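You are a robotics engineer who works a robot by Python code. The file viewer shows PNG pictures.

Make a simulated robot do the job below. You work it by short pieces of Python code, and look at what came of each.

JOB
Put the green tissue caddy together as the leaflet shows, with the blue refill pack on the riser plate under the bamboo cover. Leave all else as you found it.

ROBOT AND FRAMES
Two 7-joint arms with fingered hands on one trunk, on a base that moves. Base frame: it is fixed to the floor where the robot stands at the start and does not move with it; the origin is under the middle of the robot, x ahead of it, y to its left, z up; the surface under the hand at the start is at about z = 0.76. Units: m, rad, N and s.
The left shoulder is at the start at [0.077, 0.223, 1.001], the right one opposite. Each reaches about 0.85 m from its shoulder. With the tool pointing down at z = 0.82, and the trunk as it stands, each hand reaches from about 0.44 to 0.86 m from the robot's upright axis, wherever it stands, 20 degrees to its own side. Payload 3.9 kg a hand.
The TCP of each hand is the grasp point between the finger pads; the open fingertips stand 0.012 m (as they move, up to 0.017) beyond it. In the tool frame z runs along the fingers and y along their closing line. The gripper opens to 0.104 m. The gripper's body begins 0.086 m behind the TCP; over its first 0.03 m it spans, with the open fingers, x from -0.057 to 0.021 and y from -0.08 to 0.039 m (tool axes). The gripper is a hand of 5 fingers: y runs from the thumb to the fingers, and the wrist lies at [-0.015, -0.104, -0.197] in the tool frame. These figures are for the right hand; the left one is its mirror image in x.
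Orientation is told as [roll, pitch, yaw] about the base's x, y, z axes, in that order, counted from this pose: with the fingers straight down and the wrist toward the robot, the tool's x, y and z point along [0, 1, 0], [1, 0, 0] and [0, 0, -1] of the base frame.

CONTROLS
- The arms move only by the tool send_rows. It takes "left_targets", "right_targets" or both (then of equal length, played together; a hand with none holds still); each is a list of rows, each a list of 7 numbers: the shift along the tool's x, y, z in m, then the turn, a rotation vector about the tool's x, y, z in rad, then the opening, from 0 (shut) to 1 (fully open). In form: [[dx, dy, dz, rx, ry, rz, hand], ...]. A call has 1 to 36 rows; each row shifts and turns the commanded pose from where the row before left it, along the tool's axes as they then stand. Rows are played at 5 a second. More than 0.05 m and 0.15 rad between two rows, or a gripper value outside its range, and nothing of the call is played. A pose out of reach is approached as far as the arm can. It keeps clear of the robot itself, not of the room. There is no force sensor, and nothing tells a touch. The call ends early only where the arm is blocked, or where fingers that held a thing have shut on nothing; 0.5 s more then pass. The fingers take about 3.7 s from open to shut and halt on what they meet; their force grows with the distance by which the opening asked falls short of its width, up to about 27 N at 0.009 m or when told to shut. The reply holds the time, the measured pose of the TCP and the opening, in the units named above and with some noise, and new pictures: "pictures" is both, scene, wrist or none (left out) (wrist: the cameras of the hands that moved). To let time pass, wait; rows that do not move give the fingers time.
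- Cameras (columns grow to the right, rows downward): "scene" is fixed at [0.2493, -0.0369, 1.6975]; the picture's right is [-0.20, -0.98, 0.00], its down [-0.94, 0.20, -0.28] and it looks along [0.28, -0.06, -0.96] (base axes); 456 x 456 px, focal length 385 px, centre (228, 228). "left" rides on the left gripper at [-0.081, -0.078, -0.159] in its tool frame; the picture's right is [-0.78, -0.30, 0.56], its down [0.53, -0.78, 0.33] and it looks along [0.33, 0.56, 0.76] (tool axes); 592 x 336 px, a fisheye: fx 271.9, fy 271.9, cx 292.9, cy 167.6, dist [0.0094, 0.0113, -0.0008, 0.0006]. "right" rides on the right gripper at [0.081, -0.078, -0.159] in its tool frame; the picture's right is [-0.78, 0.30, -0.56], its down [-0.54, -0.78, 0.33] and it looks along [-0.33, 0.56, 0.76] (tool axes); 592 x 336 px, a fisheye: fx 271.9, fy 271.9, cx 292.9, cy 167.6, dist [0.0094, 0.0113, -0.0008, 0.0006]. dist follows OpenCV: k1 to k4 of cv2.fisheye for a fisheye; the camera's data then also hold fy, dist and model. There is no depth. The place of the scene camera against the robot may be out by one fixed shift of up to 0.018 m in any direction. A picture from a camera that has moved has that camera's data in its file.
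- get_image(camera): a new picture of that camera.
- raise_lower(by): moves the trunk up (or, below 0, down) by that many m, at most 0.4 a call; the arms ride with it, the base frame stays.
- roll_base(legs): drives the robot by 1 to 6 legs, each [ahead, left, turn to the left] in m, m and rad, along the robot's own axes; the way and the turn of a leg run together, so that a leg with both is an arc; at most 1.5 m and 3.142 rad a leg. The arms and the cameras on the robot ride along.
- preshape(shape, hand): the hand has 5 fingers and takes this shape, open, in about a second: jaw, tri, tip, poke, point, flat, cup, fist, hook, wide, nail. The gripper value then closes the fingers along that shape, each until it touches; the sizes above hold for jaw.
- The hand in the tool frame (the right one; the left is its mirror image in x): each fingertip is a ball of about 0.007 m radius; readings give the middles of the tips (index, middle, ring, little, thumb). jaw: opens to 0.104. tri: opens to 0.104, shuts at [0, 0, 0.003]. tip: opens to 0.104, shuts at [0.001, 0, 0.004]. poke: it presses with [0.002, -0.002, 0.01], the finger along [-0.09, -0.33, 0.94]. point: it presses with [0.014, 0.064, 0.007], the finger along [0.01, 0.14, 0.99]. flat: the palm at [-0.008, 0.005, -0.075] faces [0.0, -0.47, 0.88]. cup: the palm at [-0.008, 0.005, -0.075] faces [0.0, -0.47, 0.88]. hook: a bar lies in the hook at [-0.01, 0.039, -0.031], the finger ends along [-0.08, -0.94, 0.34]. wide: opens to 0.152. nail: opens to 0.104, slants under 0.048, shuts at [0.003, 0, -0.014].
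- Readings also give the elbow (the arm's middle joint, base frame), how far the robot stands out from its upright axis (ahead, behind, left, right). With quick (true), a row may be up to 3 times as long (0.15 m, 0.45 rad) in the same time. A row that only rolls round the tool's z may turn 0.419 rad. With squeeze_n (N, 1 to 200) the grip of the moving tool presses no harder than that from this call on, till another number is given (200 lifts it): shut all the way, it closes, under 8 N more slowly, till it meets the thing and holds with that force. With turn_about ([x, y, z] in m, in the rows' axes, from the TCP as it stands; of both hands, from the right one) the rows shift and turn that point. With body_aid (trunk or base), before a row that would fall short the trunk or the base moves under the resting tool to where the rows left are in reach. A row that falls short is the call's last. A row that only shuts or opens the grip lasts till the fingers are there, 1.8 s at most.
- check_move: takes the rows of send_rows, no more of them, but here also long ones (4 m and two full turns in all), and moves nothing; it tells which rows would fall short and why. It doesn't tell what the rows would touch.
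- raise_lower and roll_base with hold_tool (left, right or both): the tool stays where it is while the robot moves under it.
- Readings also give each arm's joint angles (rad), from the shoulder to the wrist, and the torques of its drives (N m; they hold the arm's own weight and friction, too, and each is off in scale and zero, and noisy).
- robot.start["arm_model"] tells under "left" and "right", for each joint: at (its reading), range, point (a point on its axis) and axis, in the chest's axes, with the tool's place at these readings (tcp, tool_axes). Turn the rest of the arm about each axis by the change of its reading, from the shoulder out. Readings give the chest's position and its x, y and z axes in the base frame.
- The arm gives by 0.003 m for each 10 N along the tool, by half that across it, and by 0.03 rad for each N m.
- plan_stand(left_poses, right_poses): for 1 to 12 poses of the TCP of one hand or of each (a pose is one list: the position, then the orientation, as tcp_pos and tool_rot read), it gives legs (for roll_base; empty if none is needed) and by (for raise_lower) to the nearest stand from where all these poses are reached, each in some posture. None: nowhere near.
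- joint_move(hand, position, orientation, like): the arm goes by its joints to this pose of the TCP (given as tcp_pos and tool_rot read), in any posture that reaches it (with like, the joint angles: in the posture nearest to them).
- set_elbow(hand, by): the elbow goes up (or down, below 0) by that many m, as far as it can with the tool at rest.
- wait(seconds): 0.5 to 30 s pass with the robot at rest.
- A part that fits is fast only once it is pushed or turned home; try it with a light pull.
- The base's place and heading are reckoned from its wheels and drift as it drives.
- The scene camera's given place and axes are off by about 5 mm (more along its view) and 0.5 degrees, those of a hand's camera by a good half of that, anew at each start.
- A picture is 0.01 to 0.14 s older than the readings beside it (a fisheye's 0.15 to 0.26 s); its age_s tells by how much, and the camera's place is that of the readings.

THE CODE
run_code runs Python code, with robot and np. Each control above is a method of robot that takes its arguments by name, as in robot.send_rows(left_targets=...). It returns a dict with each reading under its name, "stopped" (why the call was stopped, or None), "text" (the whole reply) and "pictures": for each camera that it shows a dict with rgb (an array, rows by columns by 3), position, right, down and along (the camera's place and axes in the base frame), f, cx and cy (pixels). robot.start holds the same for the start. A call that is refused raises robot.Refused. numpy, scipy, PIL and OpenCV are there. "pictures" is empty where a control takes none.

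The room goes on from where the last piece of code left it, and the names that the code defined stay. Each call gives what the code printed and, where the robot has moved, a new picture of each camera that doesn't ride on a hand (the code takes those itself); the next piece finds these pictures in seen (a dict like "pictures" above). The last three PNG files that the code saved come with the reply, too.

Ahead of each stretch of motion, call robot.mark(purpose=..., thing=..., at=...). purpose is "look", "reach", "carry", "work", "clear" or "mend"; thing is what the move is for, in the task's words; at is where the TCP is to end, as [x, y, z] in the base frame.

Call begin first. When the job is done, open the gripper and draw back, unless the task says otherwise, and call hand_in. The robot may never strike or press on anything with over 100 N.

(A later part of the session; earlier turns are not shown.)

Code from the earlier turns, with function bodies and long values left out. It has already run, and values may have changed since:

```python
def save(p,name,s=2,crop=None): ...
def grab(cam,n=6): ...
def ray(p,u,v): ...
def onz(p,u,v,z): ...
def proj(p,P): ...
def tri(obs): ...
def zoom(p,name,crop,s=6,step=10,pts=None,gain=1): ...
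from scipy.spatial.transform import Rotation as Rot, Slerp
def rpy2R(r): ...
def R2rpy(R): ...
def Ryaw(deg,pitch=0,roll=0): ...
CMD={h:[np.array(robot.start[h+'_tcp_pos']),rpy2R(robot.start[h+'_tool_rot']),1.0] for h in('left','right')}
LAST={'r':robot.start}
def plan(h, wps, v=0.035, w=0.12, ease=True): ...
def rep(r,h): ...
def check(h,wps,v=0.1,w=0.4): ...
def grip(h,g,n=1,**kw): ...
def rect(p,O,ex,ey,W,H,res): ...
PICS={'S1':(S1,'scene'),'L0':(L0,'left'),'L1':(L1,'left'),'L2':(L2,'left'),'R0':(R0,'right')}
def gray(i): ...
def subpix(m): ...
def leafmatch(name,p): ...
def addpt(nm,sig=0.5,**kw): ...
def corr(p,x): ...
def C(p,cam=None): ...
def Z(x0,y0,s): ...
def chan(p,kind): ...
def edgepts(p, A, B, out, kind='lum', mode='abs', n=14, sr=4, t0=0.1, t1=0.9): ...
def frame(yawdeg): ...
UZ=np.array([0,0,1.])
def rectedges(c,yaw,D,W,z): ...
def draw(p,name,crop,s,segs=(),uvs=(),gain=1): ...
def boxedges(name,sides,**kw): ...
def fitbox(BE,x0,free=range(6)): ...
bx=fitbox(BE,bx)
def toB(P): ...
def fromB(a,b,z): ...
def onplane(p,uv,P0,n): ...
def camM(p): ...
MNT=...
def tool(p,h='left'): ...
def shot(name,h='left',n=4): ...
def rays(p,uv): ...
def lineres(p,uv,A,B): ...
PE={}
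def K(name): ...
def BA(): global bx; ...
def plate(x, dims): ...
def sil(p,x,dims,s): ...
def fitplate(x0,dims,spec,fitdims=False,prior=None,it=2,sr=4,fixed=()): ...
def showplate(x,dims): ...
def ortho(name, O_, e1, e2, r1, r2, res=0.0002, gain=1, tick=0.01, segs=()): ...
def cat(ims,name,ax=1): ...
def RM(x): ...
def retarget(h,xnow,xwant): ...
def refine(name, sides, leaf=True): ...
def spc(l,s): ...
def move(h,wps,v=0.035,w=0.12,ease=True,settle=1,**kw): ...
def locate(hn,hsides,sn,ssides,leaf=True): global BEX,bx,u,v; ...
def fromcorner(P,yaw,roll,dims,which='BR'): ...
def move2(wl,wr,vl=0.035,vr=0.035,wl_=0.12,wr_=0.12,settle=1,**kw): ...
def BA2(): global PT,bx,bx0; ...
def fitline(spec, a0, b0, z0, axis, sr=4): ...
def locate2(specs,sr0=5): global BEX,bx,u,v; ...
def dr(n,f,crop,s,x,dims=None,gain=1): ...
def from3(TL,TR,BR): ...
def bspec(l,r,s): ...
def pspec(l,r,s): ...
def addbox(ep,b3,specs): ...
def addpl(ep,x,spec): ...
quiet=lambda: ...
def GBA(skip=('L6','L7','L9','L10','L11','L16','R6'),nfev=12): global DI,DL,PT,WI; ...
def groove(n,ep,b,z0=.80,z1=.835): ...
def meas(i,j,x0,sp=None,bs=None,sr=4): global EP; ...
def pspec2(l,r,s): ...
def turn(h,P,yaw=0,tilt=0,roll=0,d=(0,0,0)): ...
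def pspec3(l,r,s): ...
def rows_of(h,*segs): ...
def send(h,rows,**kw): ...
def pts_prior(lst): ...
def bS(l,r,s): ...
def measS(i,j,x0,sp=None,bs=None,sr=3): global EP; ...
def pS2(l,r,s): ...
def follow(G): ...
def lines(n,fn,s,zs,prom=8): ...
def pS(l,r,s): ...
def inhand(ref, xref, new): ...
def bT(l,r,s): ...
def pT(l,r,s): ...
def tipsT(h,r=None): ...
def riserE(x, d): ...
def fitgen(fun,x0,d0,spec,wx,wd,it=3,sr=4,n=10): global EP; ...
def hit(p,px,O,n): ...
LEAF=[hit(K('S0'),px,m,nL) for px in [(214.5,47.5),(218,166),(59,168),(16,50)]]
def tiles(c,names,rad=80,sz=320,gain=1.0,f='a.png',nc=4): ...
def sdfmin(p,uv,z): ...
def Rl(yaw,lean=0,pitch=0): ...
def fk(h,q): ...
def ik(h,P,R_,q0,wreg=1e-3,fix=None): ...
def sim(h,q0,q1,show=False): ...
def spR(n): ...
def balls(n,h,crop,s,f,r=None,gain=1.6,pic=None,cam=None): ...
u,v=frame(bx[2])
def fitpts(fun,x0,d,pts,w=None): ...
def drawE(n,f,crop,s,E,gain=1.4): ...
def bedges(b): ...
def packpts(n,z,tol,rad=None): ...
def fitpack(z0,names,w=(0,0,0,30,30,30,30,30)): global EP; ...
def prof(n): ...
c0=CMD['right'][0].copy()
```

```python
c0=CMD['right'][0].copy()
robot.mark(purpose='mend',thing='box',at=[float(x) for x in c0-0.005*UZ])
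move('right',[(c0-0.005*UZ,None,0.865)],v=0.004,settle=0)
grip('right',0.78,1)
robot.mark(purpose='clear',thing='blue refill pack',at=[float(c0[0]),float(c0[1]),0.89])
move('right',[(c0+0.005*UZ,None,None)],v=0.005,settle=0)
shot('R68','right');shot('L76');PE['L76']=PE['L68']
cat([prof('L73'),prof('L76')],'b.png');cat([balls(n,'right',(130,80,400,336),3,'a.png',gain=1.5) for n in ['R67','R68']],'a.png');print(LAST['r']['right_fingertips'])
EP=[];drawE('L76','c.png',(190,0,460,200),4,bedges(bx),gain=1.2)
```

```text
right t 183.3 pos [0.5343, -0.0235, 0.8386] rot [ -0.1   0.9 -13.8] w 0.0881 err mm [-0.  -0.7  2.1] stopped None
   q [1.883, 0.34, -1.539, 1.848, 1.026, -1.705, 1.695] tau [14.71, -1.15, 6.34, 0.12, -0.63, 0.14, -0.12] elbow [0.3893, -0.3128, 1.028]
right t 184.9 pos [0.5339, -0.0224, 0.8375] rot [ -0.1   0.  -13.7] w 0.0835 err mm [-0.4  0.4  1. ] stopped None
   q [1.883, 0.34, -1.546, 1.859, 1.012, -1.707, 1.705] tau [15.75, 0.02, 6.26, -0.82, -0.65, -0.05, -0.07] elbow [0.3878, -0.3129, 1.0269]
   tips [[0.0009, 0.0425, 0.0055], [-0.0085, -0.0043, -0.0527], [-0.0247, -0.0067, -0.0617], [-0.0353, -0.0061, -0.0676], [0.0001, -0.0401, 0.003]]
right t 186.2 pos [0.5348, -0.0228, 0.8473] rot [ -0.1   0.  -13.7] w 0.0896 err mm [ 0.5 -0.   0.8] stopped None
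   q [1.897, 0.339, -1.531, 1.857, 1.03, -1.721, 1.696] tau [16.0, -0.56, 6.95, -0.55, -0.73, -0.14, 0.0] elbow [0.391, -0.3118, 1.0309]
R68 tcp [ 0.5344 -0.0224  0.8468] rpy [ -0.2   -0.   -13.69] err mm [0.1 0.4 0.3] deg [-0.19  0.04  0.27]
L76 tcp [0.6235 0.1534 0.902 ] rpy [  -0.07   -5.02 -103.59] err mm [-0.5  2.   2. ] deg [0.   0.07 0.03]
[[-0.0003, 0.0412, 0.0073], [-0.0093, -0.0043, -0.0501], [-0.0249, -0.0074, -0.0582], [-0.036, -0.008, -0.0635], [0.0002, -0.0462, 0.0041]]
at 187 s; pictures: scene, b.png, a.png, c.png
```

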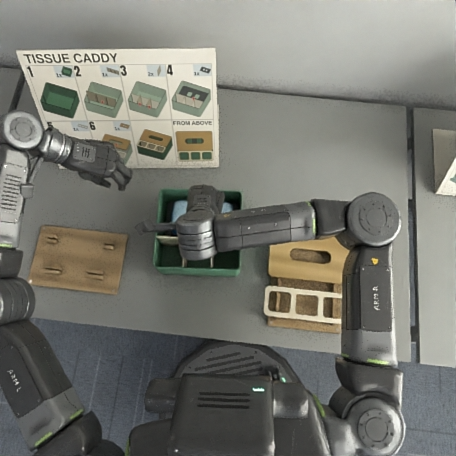

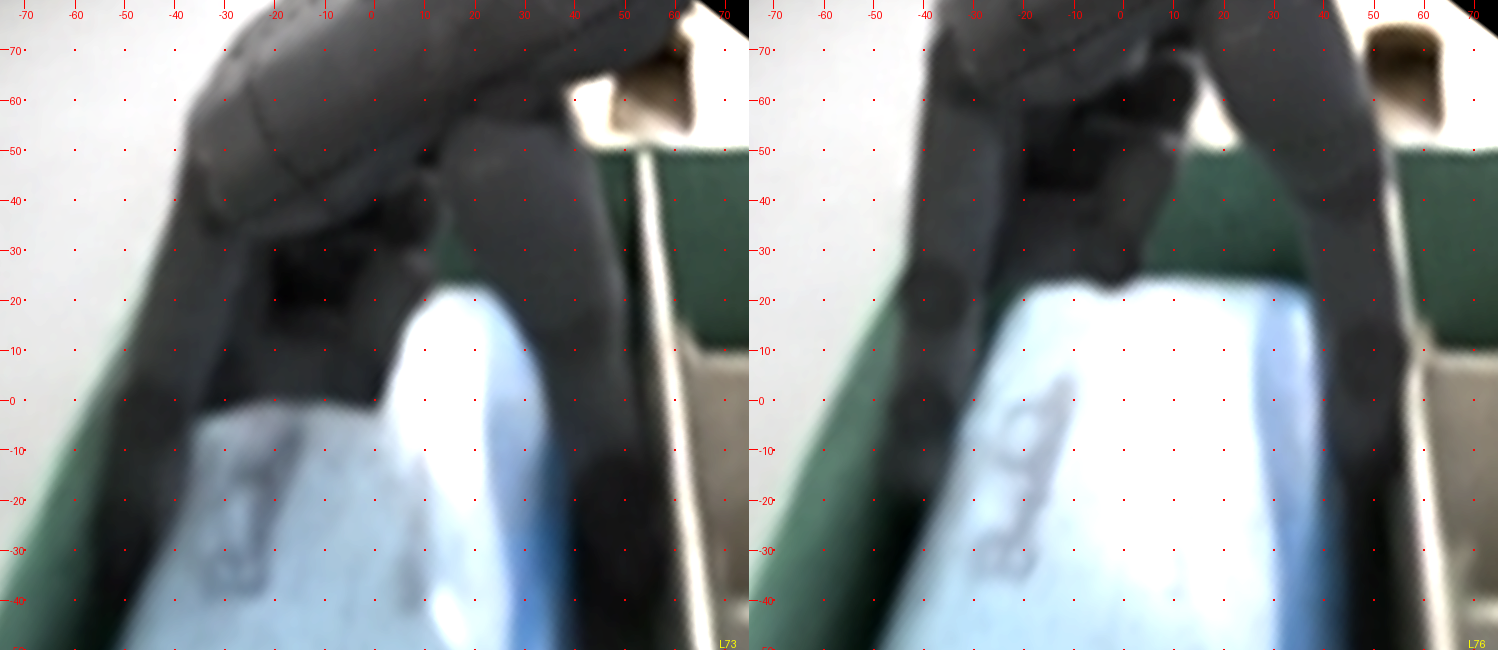

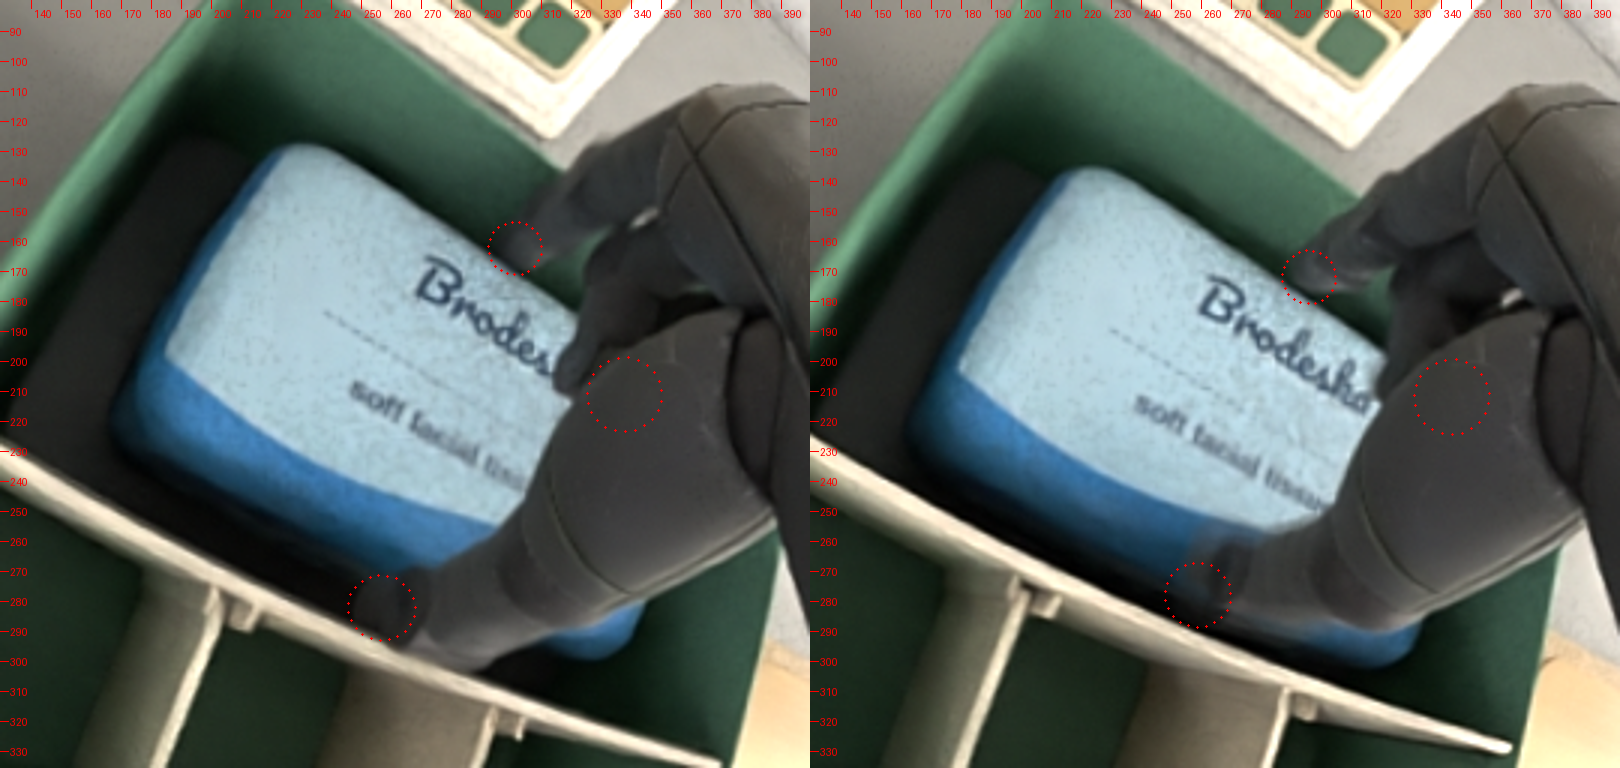

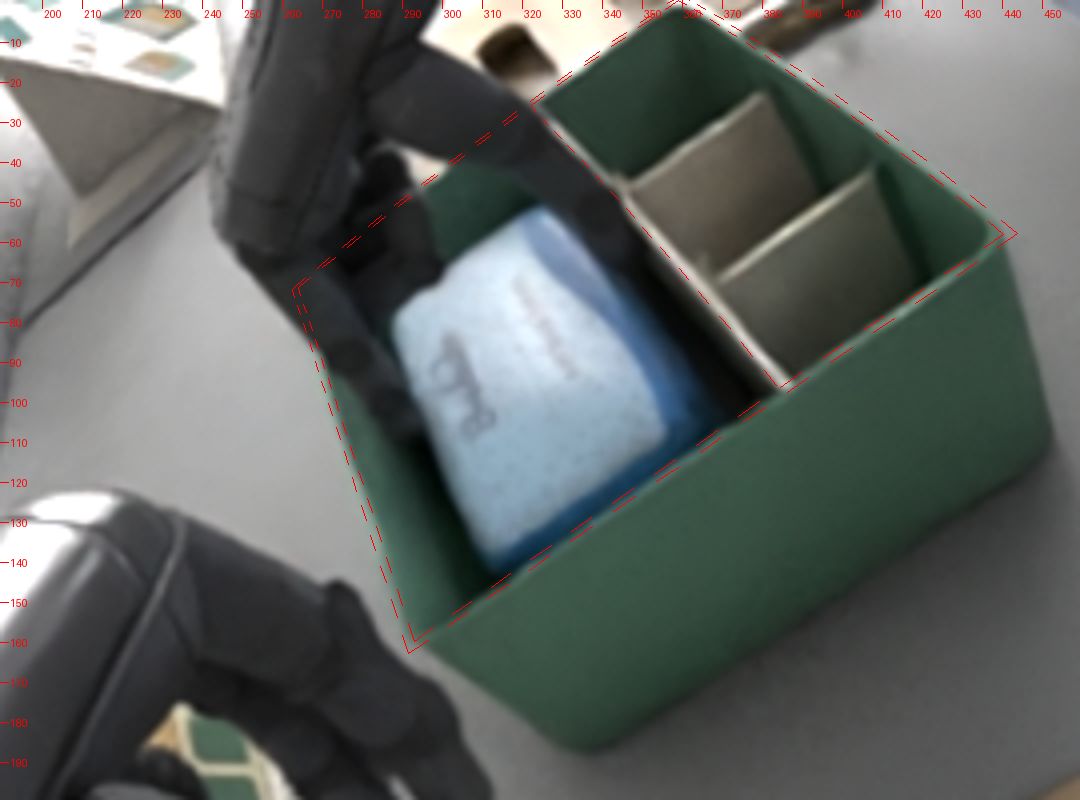

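```python
def rectsE(x,rects):
    M=Rot.from_euler('ZYX',x[3:6],degrees=True).as_matrix();E={}
    for pre,c,D_,W_,z in rects:
        for k,(A,B,o) in rectedges(c,0,D_,W_,z).items(): E[pre+'_'+k if pre else k]=(x[:3]+M@A,x[:3]+M@B,M@o)
    return E
def frameE(x,d): return rectsE(x,[('',[0,0],d[0],d[1],0),('l',[d[5],d[2]],d[3],d[4],0),('m',[d[5],0],d[3],d[4],0),('r',[d[5],-d[2]],d[3],d[4],0)])
def coverE(x,d): return rectsE(x,[('',[0,0],d[0],d[1],0),('s',[d[4],0],d[2],d[3],0)])
c=np.array([0.3953,-0.2618,0.795]);eu,ev=frame(-18)
sp=[('S0','far',.1,.9,'lum','fall'),('S0','near',.1,.9,'lum','fall'),('S0','left',.2,.8,'lum','fall'),('S0','right',.2,.8,'lum','fall'),
('R1','far',.1,.8,'blue','fall'),('R1','left',.2,.8,'blue','fall'),('R1','m_left',.2,.8,'blue','rise'),('R1','m_right',.2,.8,'blue','rise'),('R1','m_far',.2,.8,'blue','rise'),('R1','l_right',.2,.8,'blue','rise'),('R1','l_far',.2,.8,'blue','rise'),
('L14','far',.1,.5,'blue','fall'),('L14','near',.08,.22,'blue','fall'),('L14','left',.2,.8,'blue','fall'),('L14','l_left',.2,.8,'blue','rise'),('L14','l_near',.2,.8,'blue','rise'),('L14','l_far',.2,.8,'blue','rise'),('L14','l_right',.2,.8,'blue','rise'),
('L31','far',.1,.7,'blue','fall'),('L31','near',.1,.7,'blue','fall'),('L31','left',.2,.8,'blue','fall'),('L31','m_left',.2,.8,'blue','rise'),('L31','r_left',.2,.8,'blue','rise'),('L31','r_right',.2,.8,'blue','rise'),
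('R0','right',.15,.6,'blue','fall'),('R0','r_right',.2,.8,'blue','rise'),('R0','far',.6,.9,'blue','fall'),('R35','left',.2,.8,'blue','fall'),('R35','far',.1,.4,'blue','fall'),('R35','l_right',.2,.6,'blue','rise')]
xF,dF=fitgen(frameE,[*(c-0.1145*eu+0.003*ev),-17.7,0,0],[.069,.195,.063,.047,.051,0],sp,[.01]*4+[100,100],[.01]*6)
sp=[('S0','near',.1,.8,'lum','fall'),('S0','left',.2,.8,'rb','fall'),('S0','right',.2,.8,'rb','fall'),('S0','s_near',.2,.8,'lum','rise'),('S0','s_far',.2,.8,'lum','rise')]
for n in['R0','R1','L14']: sp+=[(n,'far',.15,.85,'lum','fall'),(n,'left',.4,.85,'rb','fall'),(n,'right',.15,.4,'rb','fall'),(n,'near',.35,.65,'lum','fall'),(n,'s_near',.2,.8,'lum','rise'),(n,'s_far',.2,.8,'lum','rise'),(n,'s_right' if n[0]=='R' else 's_left',.42,.58,'lum','rise')]
sp+=[('L31','right',.15,.85,'rb','fall'),('L31','left',.15,.5,'lum','fall'),('R35','left',.15,.85,'rb','fall'),('R35','near',.55,.9,'lum','fall'),('R37','s_left',.42,.58,'lum','rise')]
xC,dC=fitgen(coverE,[*(c+0.001*eu+0.001*ev),-18,0,0],[.118,.195,.031,.098,0],sp,[.01]*4+[100,100],[.01]*5)
zoom(K('R1'),'a.png',(0,135,130,336),5,gain=1.5);zoom(K('L31'),'b.png',(270,40,430,200),6,gain=1.5);zoom(K('R60'),'c.png',(150,0,400,170),5)
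```

```text
pose [  0.2881  -0.2242   0.7921 -17.7577   0.0001  -0.0005] dims [ 0.069   0.197   0.0626  0.0481  0.0505 -0.0005] sd [0.0001 0.0001 0.0002 0.0932 0.005  0.005  0.0002 0.0002 0.0001 0.0002 0.0002 0.0002]
[('S0', 'far', 10, -0.1), ('S0', 'near', 10, -0.19), ('S0', 'left', 10, -0.1), ('S0', 'right', 10, 0.62), ('R1', 'far', 10, 0.18), ('R1', 'left', 10, 0.16), ('R1', 'm_left', 10, 0.49), ('R1', 'm_right', 10, -0.33), ('R1', 'm_far', 10, -0.09), ('R1', 'l_right', 10, 0.01), ('R1', 'l_far', 10, -0.48), ('L14', 'far', 10, 1.02), ('L14', 'left', 10, 0.53), ('L14', 'l_left', 10, -0.62), ('L14', 'l_near', 10, -0.05), ('L14', 'l_far', 10, 0.63), ('L14', 'l_right', 10, -0.34), ('L31', 'far', 10, -0.11), ('L31', 'near', 10, 0.1), ('L31', 'left', 10, 0.0), ('L31', 'm_left', 10, 0.1), ('L31', 'r_left', 10, 0.1), ('L31', 'r_right', 10, -0.4), ('R0', 'right', 10, -0.16), ('R0', 'r_right', 10, 0.81), ('R0', 'far', 10, -0.18), ('R35', 'left', 10, -0.87), ('R35', 'far', 10, -0.66), ('R35', 'l_right', 2, 1.21)]
pose [  0.3983  -0.2619   0.7921 -17.96    -0.       0.0008] dims [ 0.1181  0.1967  0.0324  0.0988 -0.0002] sd [0.0001 0.0001 0.0002 0.105  0.005  0.005  0.0002 0.0002 0.0002 0.0002 0.0001]
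[('S0', 'near', 10, 0.09), ('S0', 'left', 10, -0.2), ('S0', 'right', 10, 0.31), ('S0', 's_near', 10, 0.19), ('S0', 's_far', 10, 0.11), ('R0', 'far', 10, -0.33), ('R0', 'left', 10, -0.07), ('R0', 'right', 10, 0.08), ('R0', 'near', 8, 0.37), ('R0', 's_near', 10, 0.59), ('R0', 's_far', 10, -0.43), ('R0', 's_right', 10, -0.3), ('R1', 'far', 10, 0.06), ('R1', 'left', 10, -0.36), ('R1', 'right', 6, 0.47), ('R1', 'near', 10, -0.09), ('R1', 's_near', 10, -0.05), ('R1', 's_far', 10, 0.13), ('R1', 's_right', 10, -0.2), ('L14', 'far', 10, 0.67), ('L14', 'left', 10, 0.57), ('L14', 'right', 10, 0.01), ('L14', 'near', 10, -1.17), ('L14', 's_near', 10, -0.68), ('L14', 's_far', 3, 1.01), ('L14', 's_left', 10, 0.09), ('L31', 'right', 10, -0.09), ('L31', 'left', 10, 0.48), ('R35', 'left', 10, -0.93), ('R35', 'near', 10, 0.31), ('R37', 's_left', 10, 0.3)]
at 187 s; pictures: a.png, b.png, c.png
```

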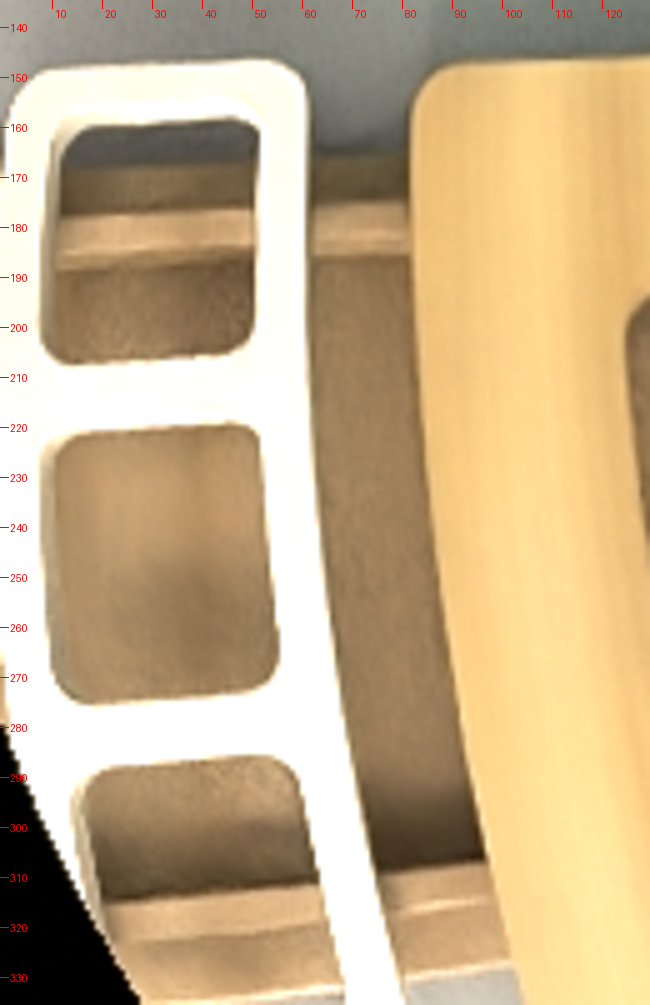

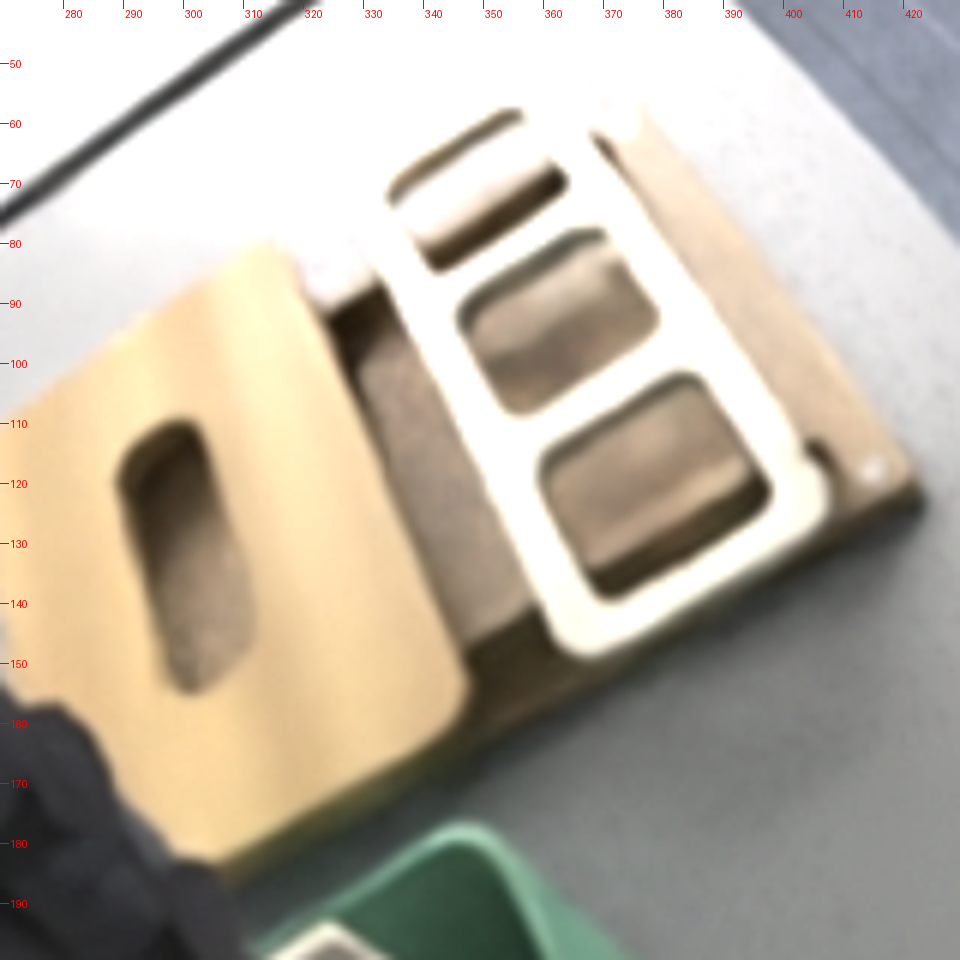

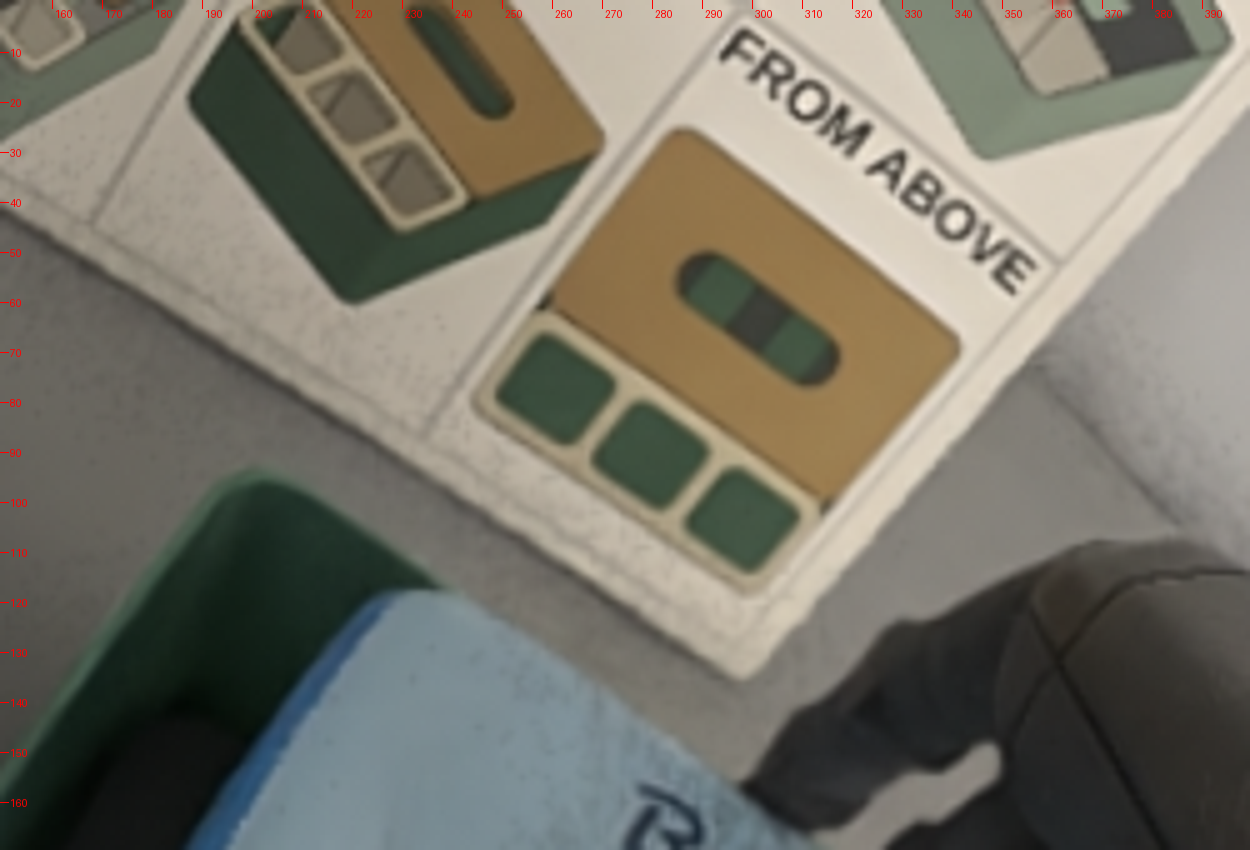

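```python
O0=LEAF[2];e1=LEAF[1]-LEAF[2];e1/=np.linalg.norm(e1);e2=LEAF[3]-LEAF[2];e2-=e1*(e2@e1);e2/=np.linalg.norm(e2)
cat([ortho('R44',O0,e1,e2,(.30,.41),(.0,.125),res=0.00015,gain=1.3,tick=0.05),ortho('R48',O0,e1,e2,(.30,.41),(.0,.125),res=0.00015,gain=1.3,tick=0.05)],'a.png')
def best(pt,k=4):
    o=[]
    for n in PICS:
        if n[0]=='S': continue
        p=K(n);q=proj(p,pt)
        if 30<q[0]<560 and 20<q[1]<316:
            a=proj(p,pt+1e-3*e1)-q;b=proj(p,pt+1e-3*e2)-q
            hid=(q[0]>290 and q[1]>110) if n[0]=='R' else (q[0]<300 and q[1]>120)
            if not hid: o.append((round(abs(a[0]*b[1]-a[1]*b[0]),2),n))
    return sorted(o)[::-1][:k]
b5=best(O0+.06*e1+.06*e2);b6=best(O0+.16*e1+.06*e2);b7=best(O0+.26*e1+.06*e2);print(b5,b6,b7)
cat([ortho(n,O0,e1,e2,(x0,x0+.105),(.005,.135),res=0.0002,gain=1.2,tick=0.05) for n,x0 in[(b5[0][1],.01),(b6[0][1],.108),(b7[0][1],.207)]],'b.png')
```

```text
[(np.float64(0.52), 'L4'), (np.float64(0.52), 'L3'), (np.float64(0.44), 'L2'), (np.float64(0.4), 'L41')] [(np.float64(0.57), 'L4'), (np.float64(0.57), 'L3'), (np.float64(0.47), 'L2'), (np.float64(0.38), 'L30')] [(np.float64(0.71), 'R60'), (np.float64(0.62), 'R59'), (np.float64(0.42), 'L1'), (np.float64(0.34), 'L28')]
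at 187 s; pictures: a.png, b.png
```

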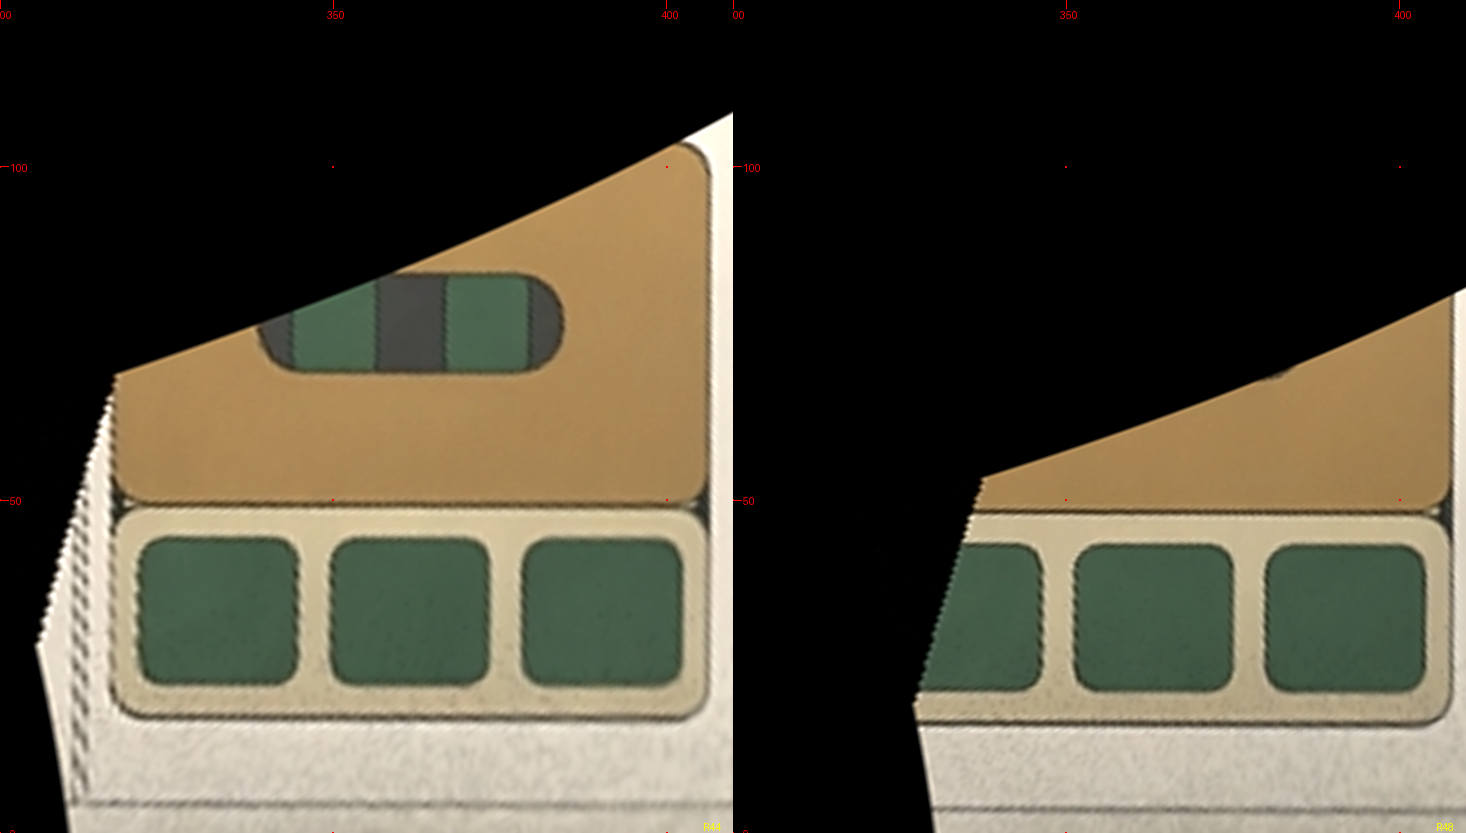

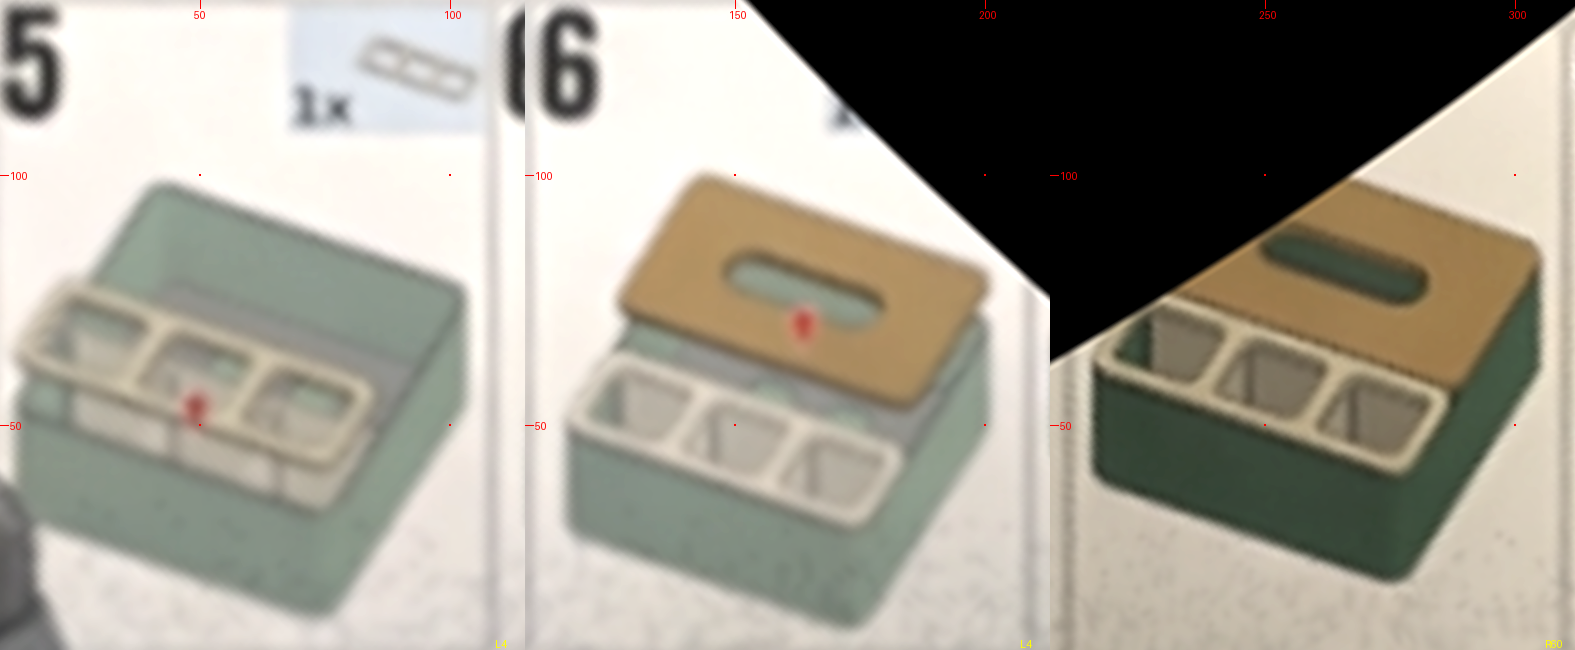

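```python
gF=np.array([*xF[:2],0.785]);tF=fromB(-0.060,0,0.852)
euC,evC=frame(xC[3]);gC=np.array([*xC[:2],0.785])+0.0375*euC;tC=fromB(0.0357+0.0375,0,0.856)
for h,nm,P,R_ in [('right','F',gF,Ryaw(72)),('right','F',gF,Rl(72,-8,-8)),('right','tF',tF,Ryaw(76)),('left','F',gF,Ryaw(-108)),('left','tF',tF,Ryaw(-104)),('right','C',gC,Ryaw(-18)),('right','C0',np.array([*xC[:2],0.785]),Ryaw(-18)),('right','tC',tC,Ryaw(-14))]:
    q,e=ik(h,P,R_,np.array(LAST['r'][h+'_joint angles']));print(h,nm,q.round(2),round(e,4),fk(h,q)[2][3].round(2))
c0=CMD['right'][0].copy()
check('right',[(c0+0.05*UZ,None,None),(gF+[0.08,0.05,.11],Ryaw(50),None),(gF+[0,0,.05],Ryaw(72),None),(gF,None,None),(gF+[0.02,0.01,.1],None,None),(tF+[0,0,.03],Ryaw(76),None),(tF,None,None)])
check('right',[(c0+0.05*UZ,None,None),(gC+[0,0,.1],Ryaw(-18),None),(gC,None,None),(gC+[0,0,.1],None,None),(tC+[0,0,.03],Ryaw(-14),None),(tC,None,None)])
```

```text
right F [ 1.74  1.66 -1.61  2.49  1.85 -0.93 -0.56] 0.0125 [ 0.07 -0.55  1.  ]
right F [ 1.81  1.81 -1.78  2.49  1.96 -0.77 -0.88] 0.0238 [ 0.02 -0.54  1.  ]
right tF [ 1.62  0.58 -1.19  2.    1.5  -1.24  0.06] 0.0 [ 0.36 -0.38  0.96]
left F [ 1.59 -0.13 -1.46  1.73  1.41 -1.1  -0.06] 0.0 [0.39 0.16 0.93]
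left tF [ 1.81  0.54 -1.42  1.79  1.96 -1.17 -0.61] 0.0 [0.37 0.38 1.  ]
right C [ 1.79  1.27 -1.64  2.44  0.85 -1.48  1.54] 0.0 [ 0.2  -0.53  1.  ]
right C0 [ 1.66  1.25 -1.48  2.49  0.91 -1.57  1.55] 0.0156 [ 0.2  -0.53  0.99]
right tC [ 1.9   0.35 -1.53  1.73  1.02 -1.65  1.58] 0.0 [ 0.39 -0.31  1.03]
right hand would fall short: row 5, 6 (row 5: joint 4 at its end (1 is at the shoulder); short by 0.084 m and 0.175 rad; another posture of the arm reaches the last pose; with body_aid the robot looks for a place from which the rows are in reach)
right fingertips at the last pose, as now bent (base frame): [[0.452, 0.041, 0.846], [0.45, -0.006, 0.899], [0.465, -0.012, 0.907], [0.475, -0.016, 0.914], [0.43, -0.046, 0.849]]
every row is in reach
right fingertips at the last pose, as now bent (base frame): [[0.612, -0.041, 0.851], [0.565, -0.039, 0.904], [0.559, -0.053, 0.912], [0.555, -0.064, 0.919], [0.525, -0.019, 0.854]]
at 188 s; pictures: scene
```

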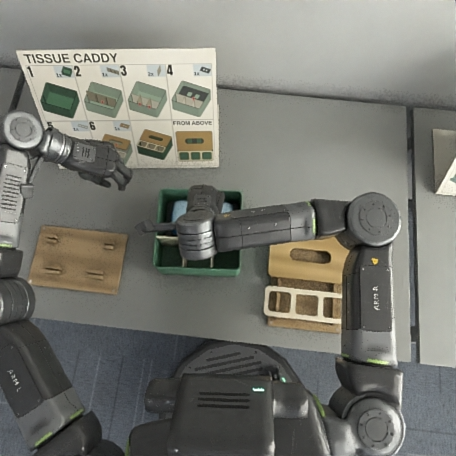

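```python
def camat(h,P,R_):
    p=dict(K('R68' if h=='right' else 'L76'));M=R_@MNT[h][1];p['position']=P+R_@MNT[h][0];p['right'],p['down'],p['along']=M.T;return p
pk=fromB(0.06,-0.185,0.86);Rk=Ryaw(62,-8)
print(pk,proj(camat('right',pk,Rk),np.array([fromB(a,b,0.875) for a in(-.095,-.025) for b in(-.098,.098)])).round(),camat('right',pk,Rk)['position'])
c0=CMD['right'][0].copy()
wps=[(c0+0.012*UZ,None,0.68),(c0+0.04*UZ,None,0.6),(fromB(0.045,-0.05,0.90),Ryaw(10),0.6),(fromB(0.058,-0.17,0.885),Ryaw(55,-7),0.6),(pk,Rk,0.6)]
check('right',wps)
robot.mark(purpose='clear',thing='blue refill pack',at=[float(x) for x in pk])
move('right',wps,v=0.022,w=0.11,settle=2)
shot('R69','right');shot('L77');shot('S65','scene')
save(K('R69'),'a.png');EP=[];drawE('L77','c.png',(190,0,460,200),4,bedges(bx),gain=1.2)
check('left',[(fromB(-0.05,0,0.91),None,None),(gF+[0.03,0.03,.1],Ryaw(-107.8),None),(gF+[0,0,.04],None,None),(gF,None,None),(gF+[0.02,0.01,.1],None,None),(tF+[0,0,.03],Ryaw(-104),None),(tF,None,None)])
```

```text
[ 0.51521537 -0.20768894  0.86      ] [[128.  32.]
 [202. -39.]
 [211.  71.]
 [248. -14.]] [ 0.39697003 -0.25796768  1.00682461]
every row is in reach
right fingertips at the last pose, as now bent (base frame): [[0.535, -0.17, 0.86], [0.519, -0.221, 0.907], [0.531, -0.232, 0.914], [0.54, -0.239, 0.921], [0.494, -0.249, 0.851]]
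right t 193.0 pos [0.5136, -0.2071, 0.8601] rot [ 0.  -7.9 62.1] w 0.0633 err mm [-1.6  0.6  0.1] stopped None
   q [1.677, 1.145, -1.269, 1.885, 1.861, -1.026, -0.408] tau [12.1, 0.2, 7.1, 0.16, 0.14, 0.76, -0.05] elbow [0.2262, -0.512, 0.9879]
R69 tcp [ 0.5144 -0.2087  0.86  ] rpy [-0.02 -7.83 62.12] err mm [-0.8 -1.   0. ] deg [-0.16  0.06  0.12]
L77 tcp [0.6227 0.1517 0.9017] rpy [   0.06   -5.01 -103.72] err mm [-1.2  0.3  1.7] deg [-0.02 -0.06 -0.08]
every row is in reach
left fingertips at the last pose, as now bent (base frame): [[0.43, -0.011, 0.85], [0.447, -0.015, 0.85], [0.468, 0.002, 0.909], [0.48, 0.001, 0.916], [0.446, 0.017, 0.851]]
at 193 s; pictures: scene, a.png, c.png
```

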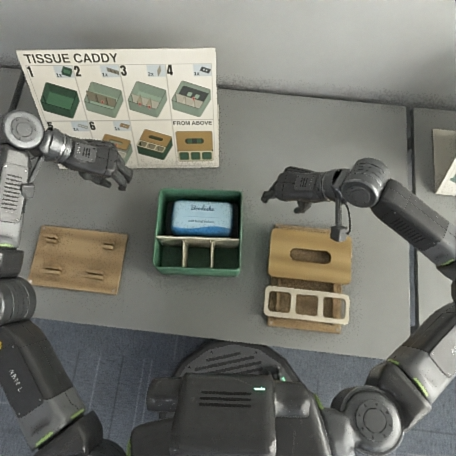

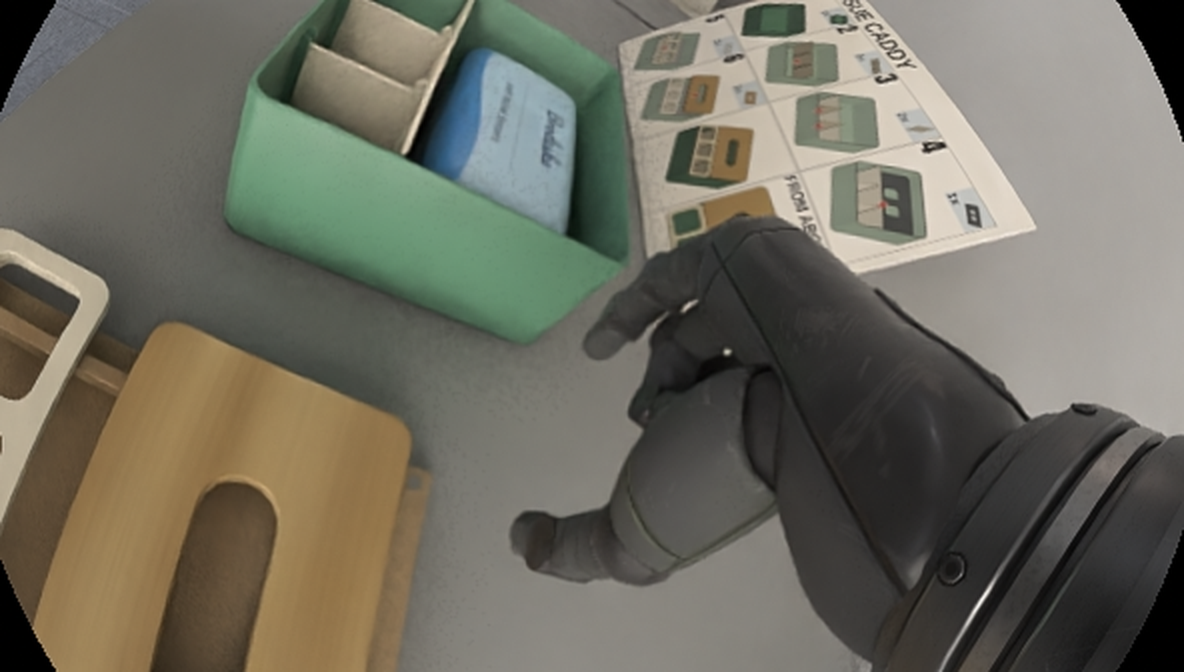

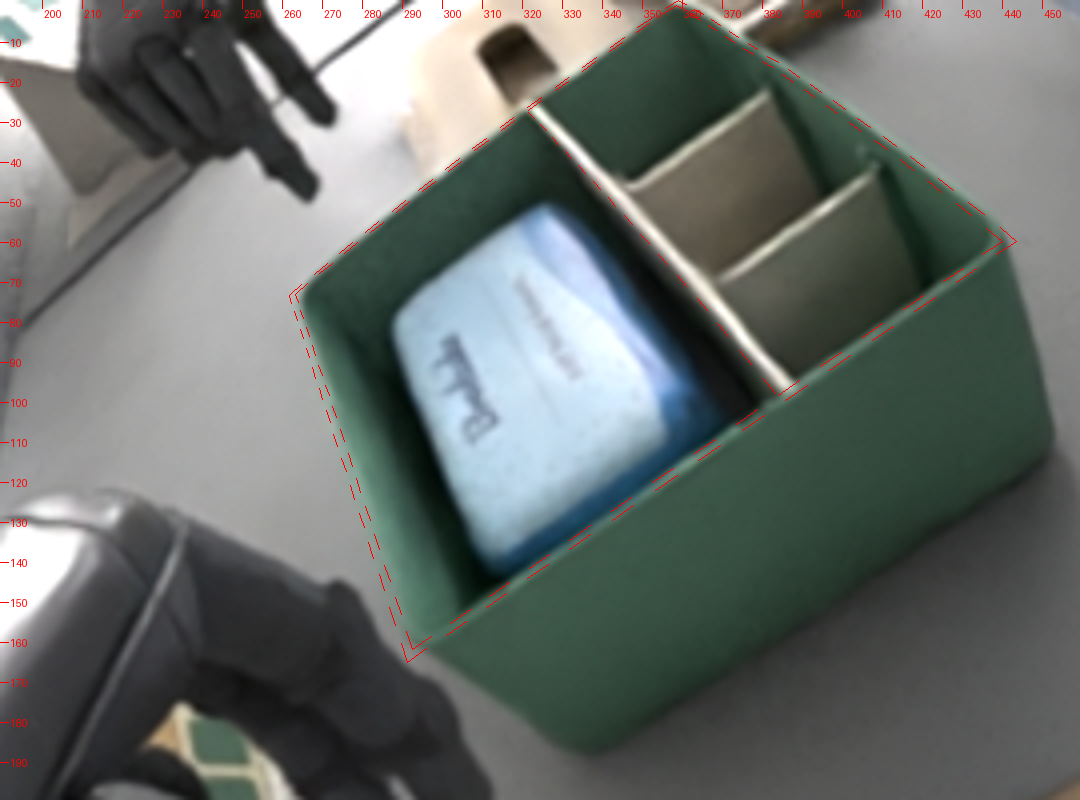

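```python
locate2({'L77':[('ileft',.1,.9),('far',.15,.85),('right',.15,.85),('inear',.3,.9),('idivf',.1,.95)],'R69':[('iright',.12,.45),('iright',.86,.93),('inear',.08,.45),('left',.62,.92)],'S65':[('far',.1,.8),('right',.35,.9),('inear',.1,.9),('left',.1,.93)]},sr0=4)
euF,evF=frame(xF[3]);RF=Ryaw(xF[3]-90,-1)
wps=[(fromB(-0.06,0.09,0.90),Ryaw(-104,-3),0.45),(fromB(-0.14,-0.02,0.885),Ryaw(-106,-2),0.7),(fromB(-0.153,-0.2,0.835),RF,0.86),(gF+0.03*UZ,RF,0.86)]
check('left',wps)
robot.mark(purpose='reach',thing='white frame',at=[float(x) for x in gF])
move('left',wps,v=0.03,settle=2)
shot('R70','right');shot('L78');shot('S66','scene');print(LAST['r']['left_fingertips'])
EP=[];drawE('L78','a.png',(150,60,500,336),4,frameE(xF,dF),gain=1.1)
c=np.array([*xF[:2],0.788])
cat([ortho(n,c,-evF,euF,(-.11,.11),(-.055,.055),res=0.00025,gain=1.1,tick=0.01) for n in ['L78','R1','S0']],'b.png',0)
```

```text
L77 8
R69 62
box [  0.5012  -0.0138 -13.5416] [('L77', [-0.3, 0.7, -0.3, -2.4, -4.3, 0.3]), ('R69', [-0.5, 1.4, -0.1, 0.5, 2.4, -1.5])] [('L77', 'ileft', 9, -0.05), ('L77', 'far', 10, 0.18), ('L77', 'right', 10, -0.06), ('L77', 'inear', 10, -0.34), ('L77', 'idivf', 10, 0.54), ('R69', 'iright', 10, -0.92), ('R69', 'iright', 10, 0.32), ('R69', 'inear', 8, 0.1), ('R69', 'left', 10, -0.1), ('S65', 'far', 10, 0.15), ('S65', 'right', 10, -0.6), ('S65', 'inear', 10, -0.3), ('S65', 'left', 10, -0.54)]
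every row is in reach
left fingertips at the last pose, as now bent (base frame): [[0.274, -0.235, 0.813], [0.291, -0.24, 0.813], [0.314, -0.223, 0.871], [0.326, -0.225, 0.878], [0.292, -0.208, 0.813]]
left t 197.8 pos [0.2858, -0.2251, 0.8165] rot [   0.1   -1.3 -107.9] w 0.0874 err mm [-2.3 -0.9  1.5] stopped None
   q [1.894, -0.099, -1.599, 1.772, 1.655, -0.852, -0.021] tau [12.47, 1.88, 6.21, -0.06, -0.02, 0.92, -0.1] elbow [0.4037, 0.1713, 1.0306]
R70 tcp [ 0.5145 -0.209   0.8602] rpy [-0.04 -7.87 62.14] err mm [-0.8 -1.3  0.2] deg [-0.13  0.03  0.13]
L78 tcp [ 0.2862 -0.2242  0.8165] rpy [   0.15   -0.96 -107.75] err mm [-1.9 -0.   1.5] deg [-0.   -0.16  0.01]
[[-0.0084, 0.0505, 0.004], [0.0078, 0.0518, 0.004], [0.0253, -0.0074, -0.0552], [0.0376, -0.0091, -0.0619], [-0.0007, -0.0519, 0.0028]]
at 198 s; pictures: scene, a.png, b.png
```

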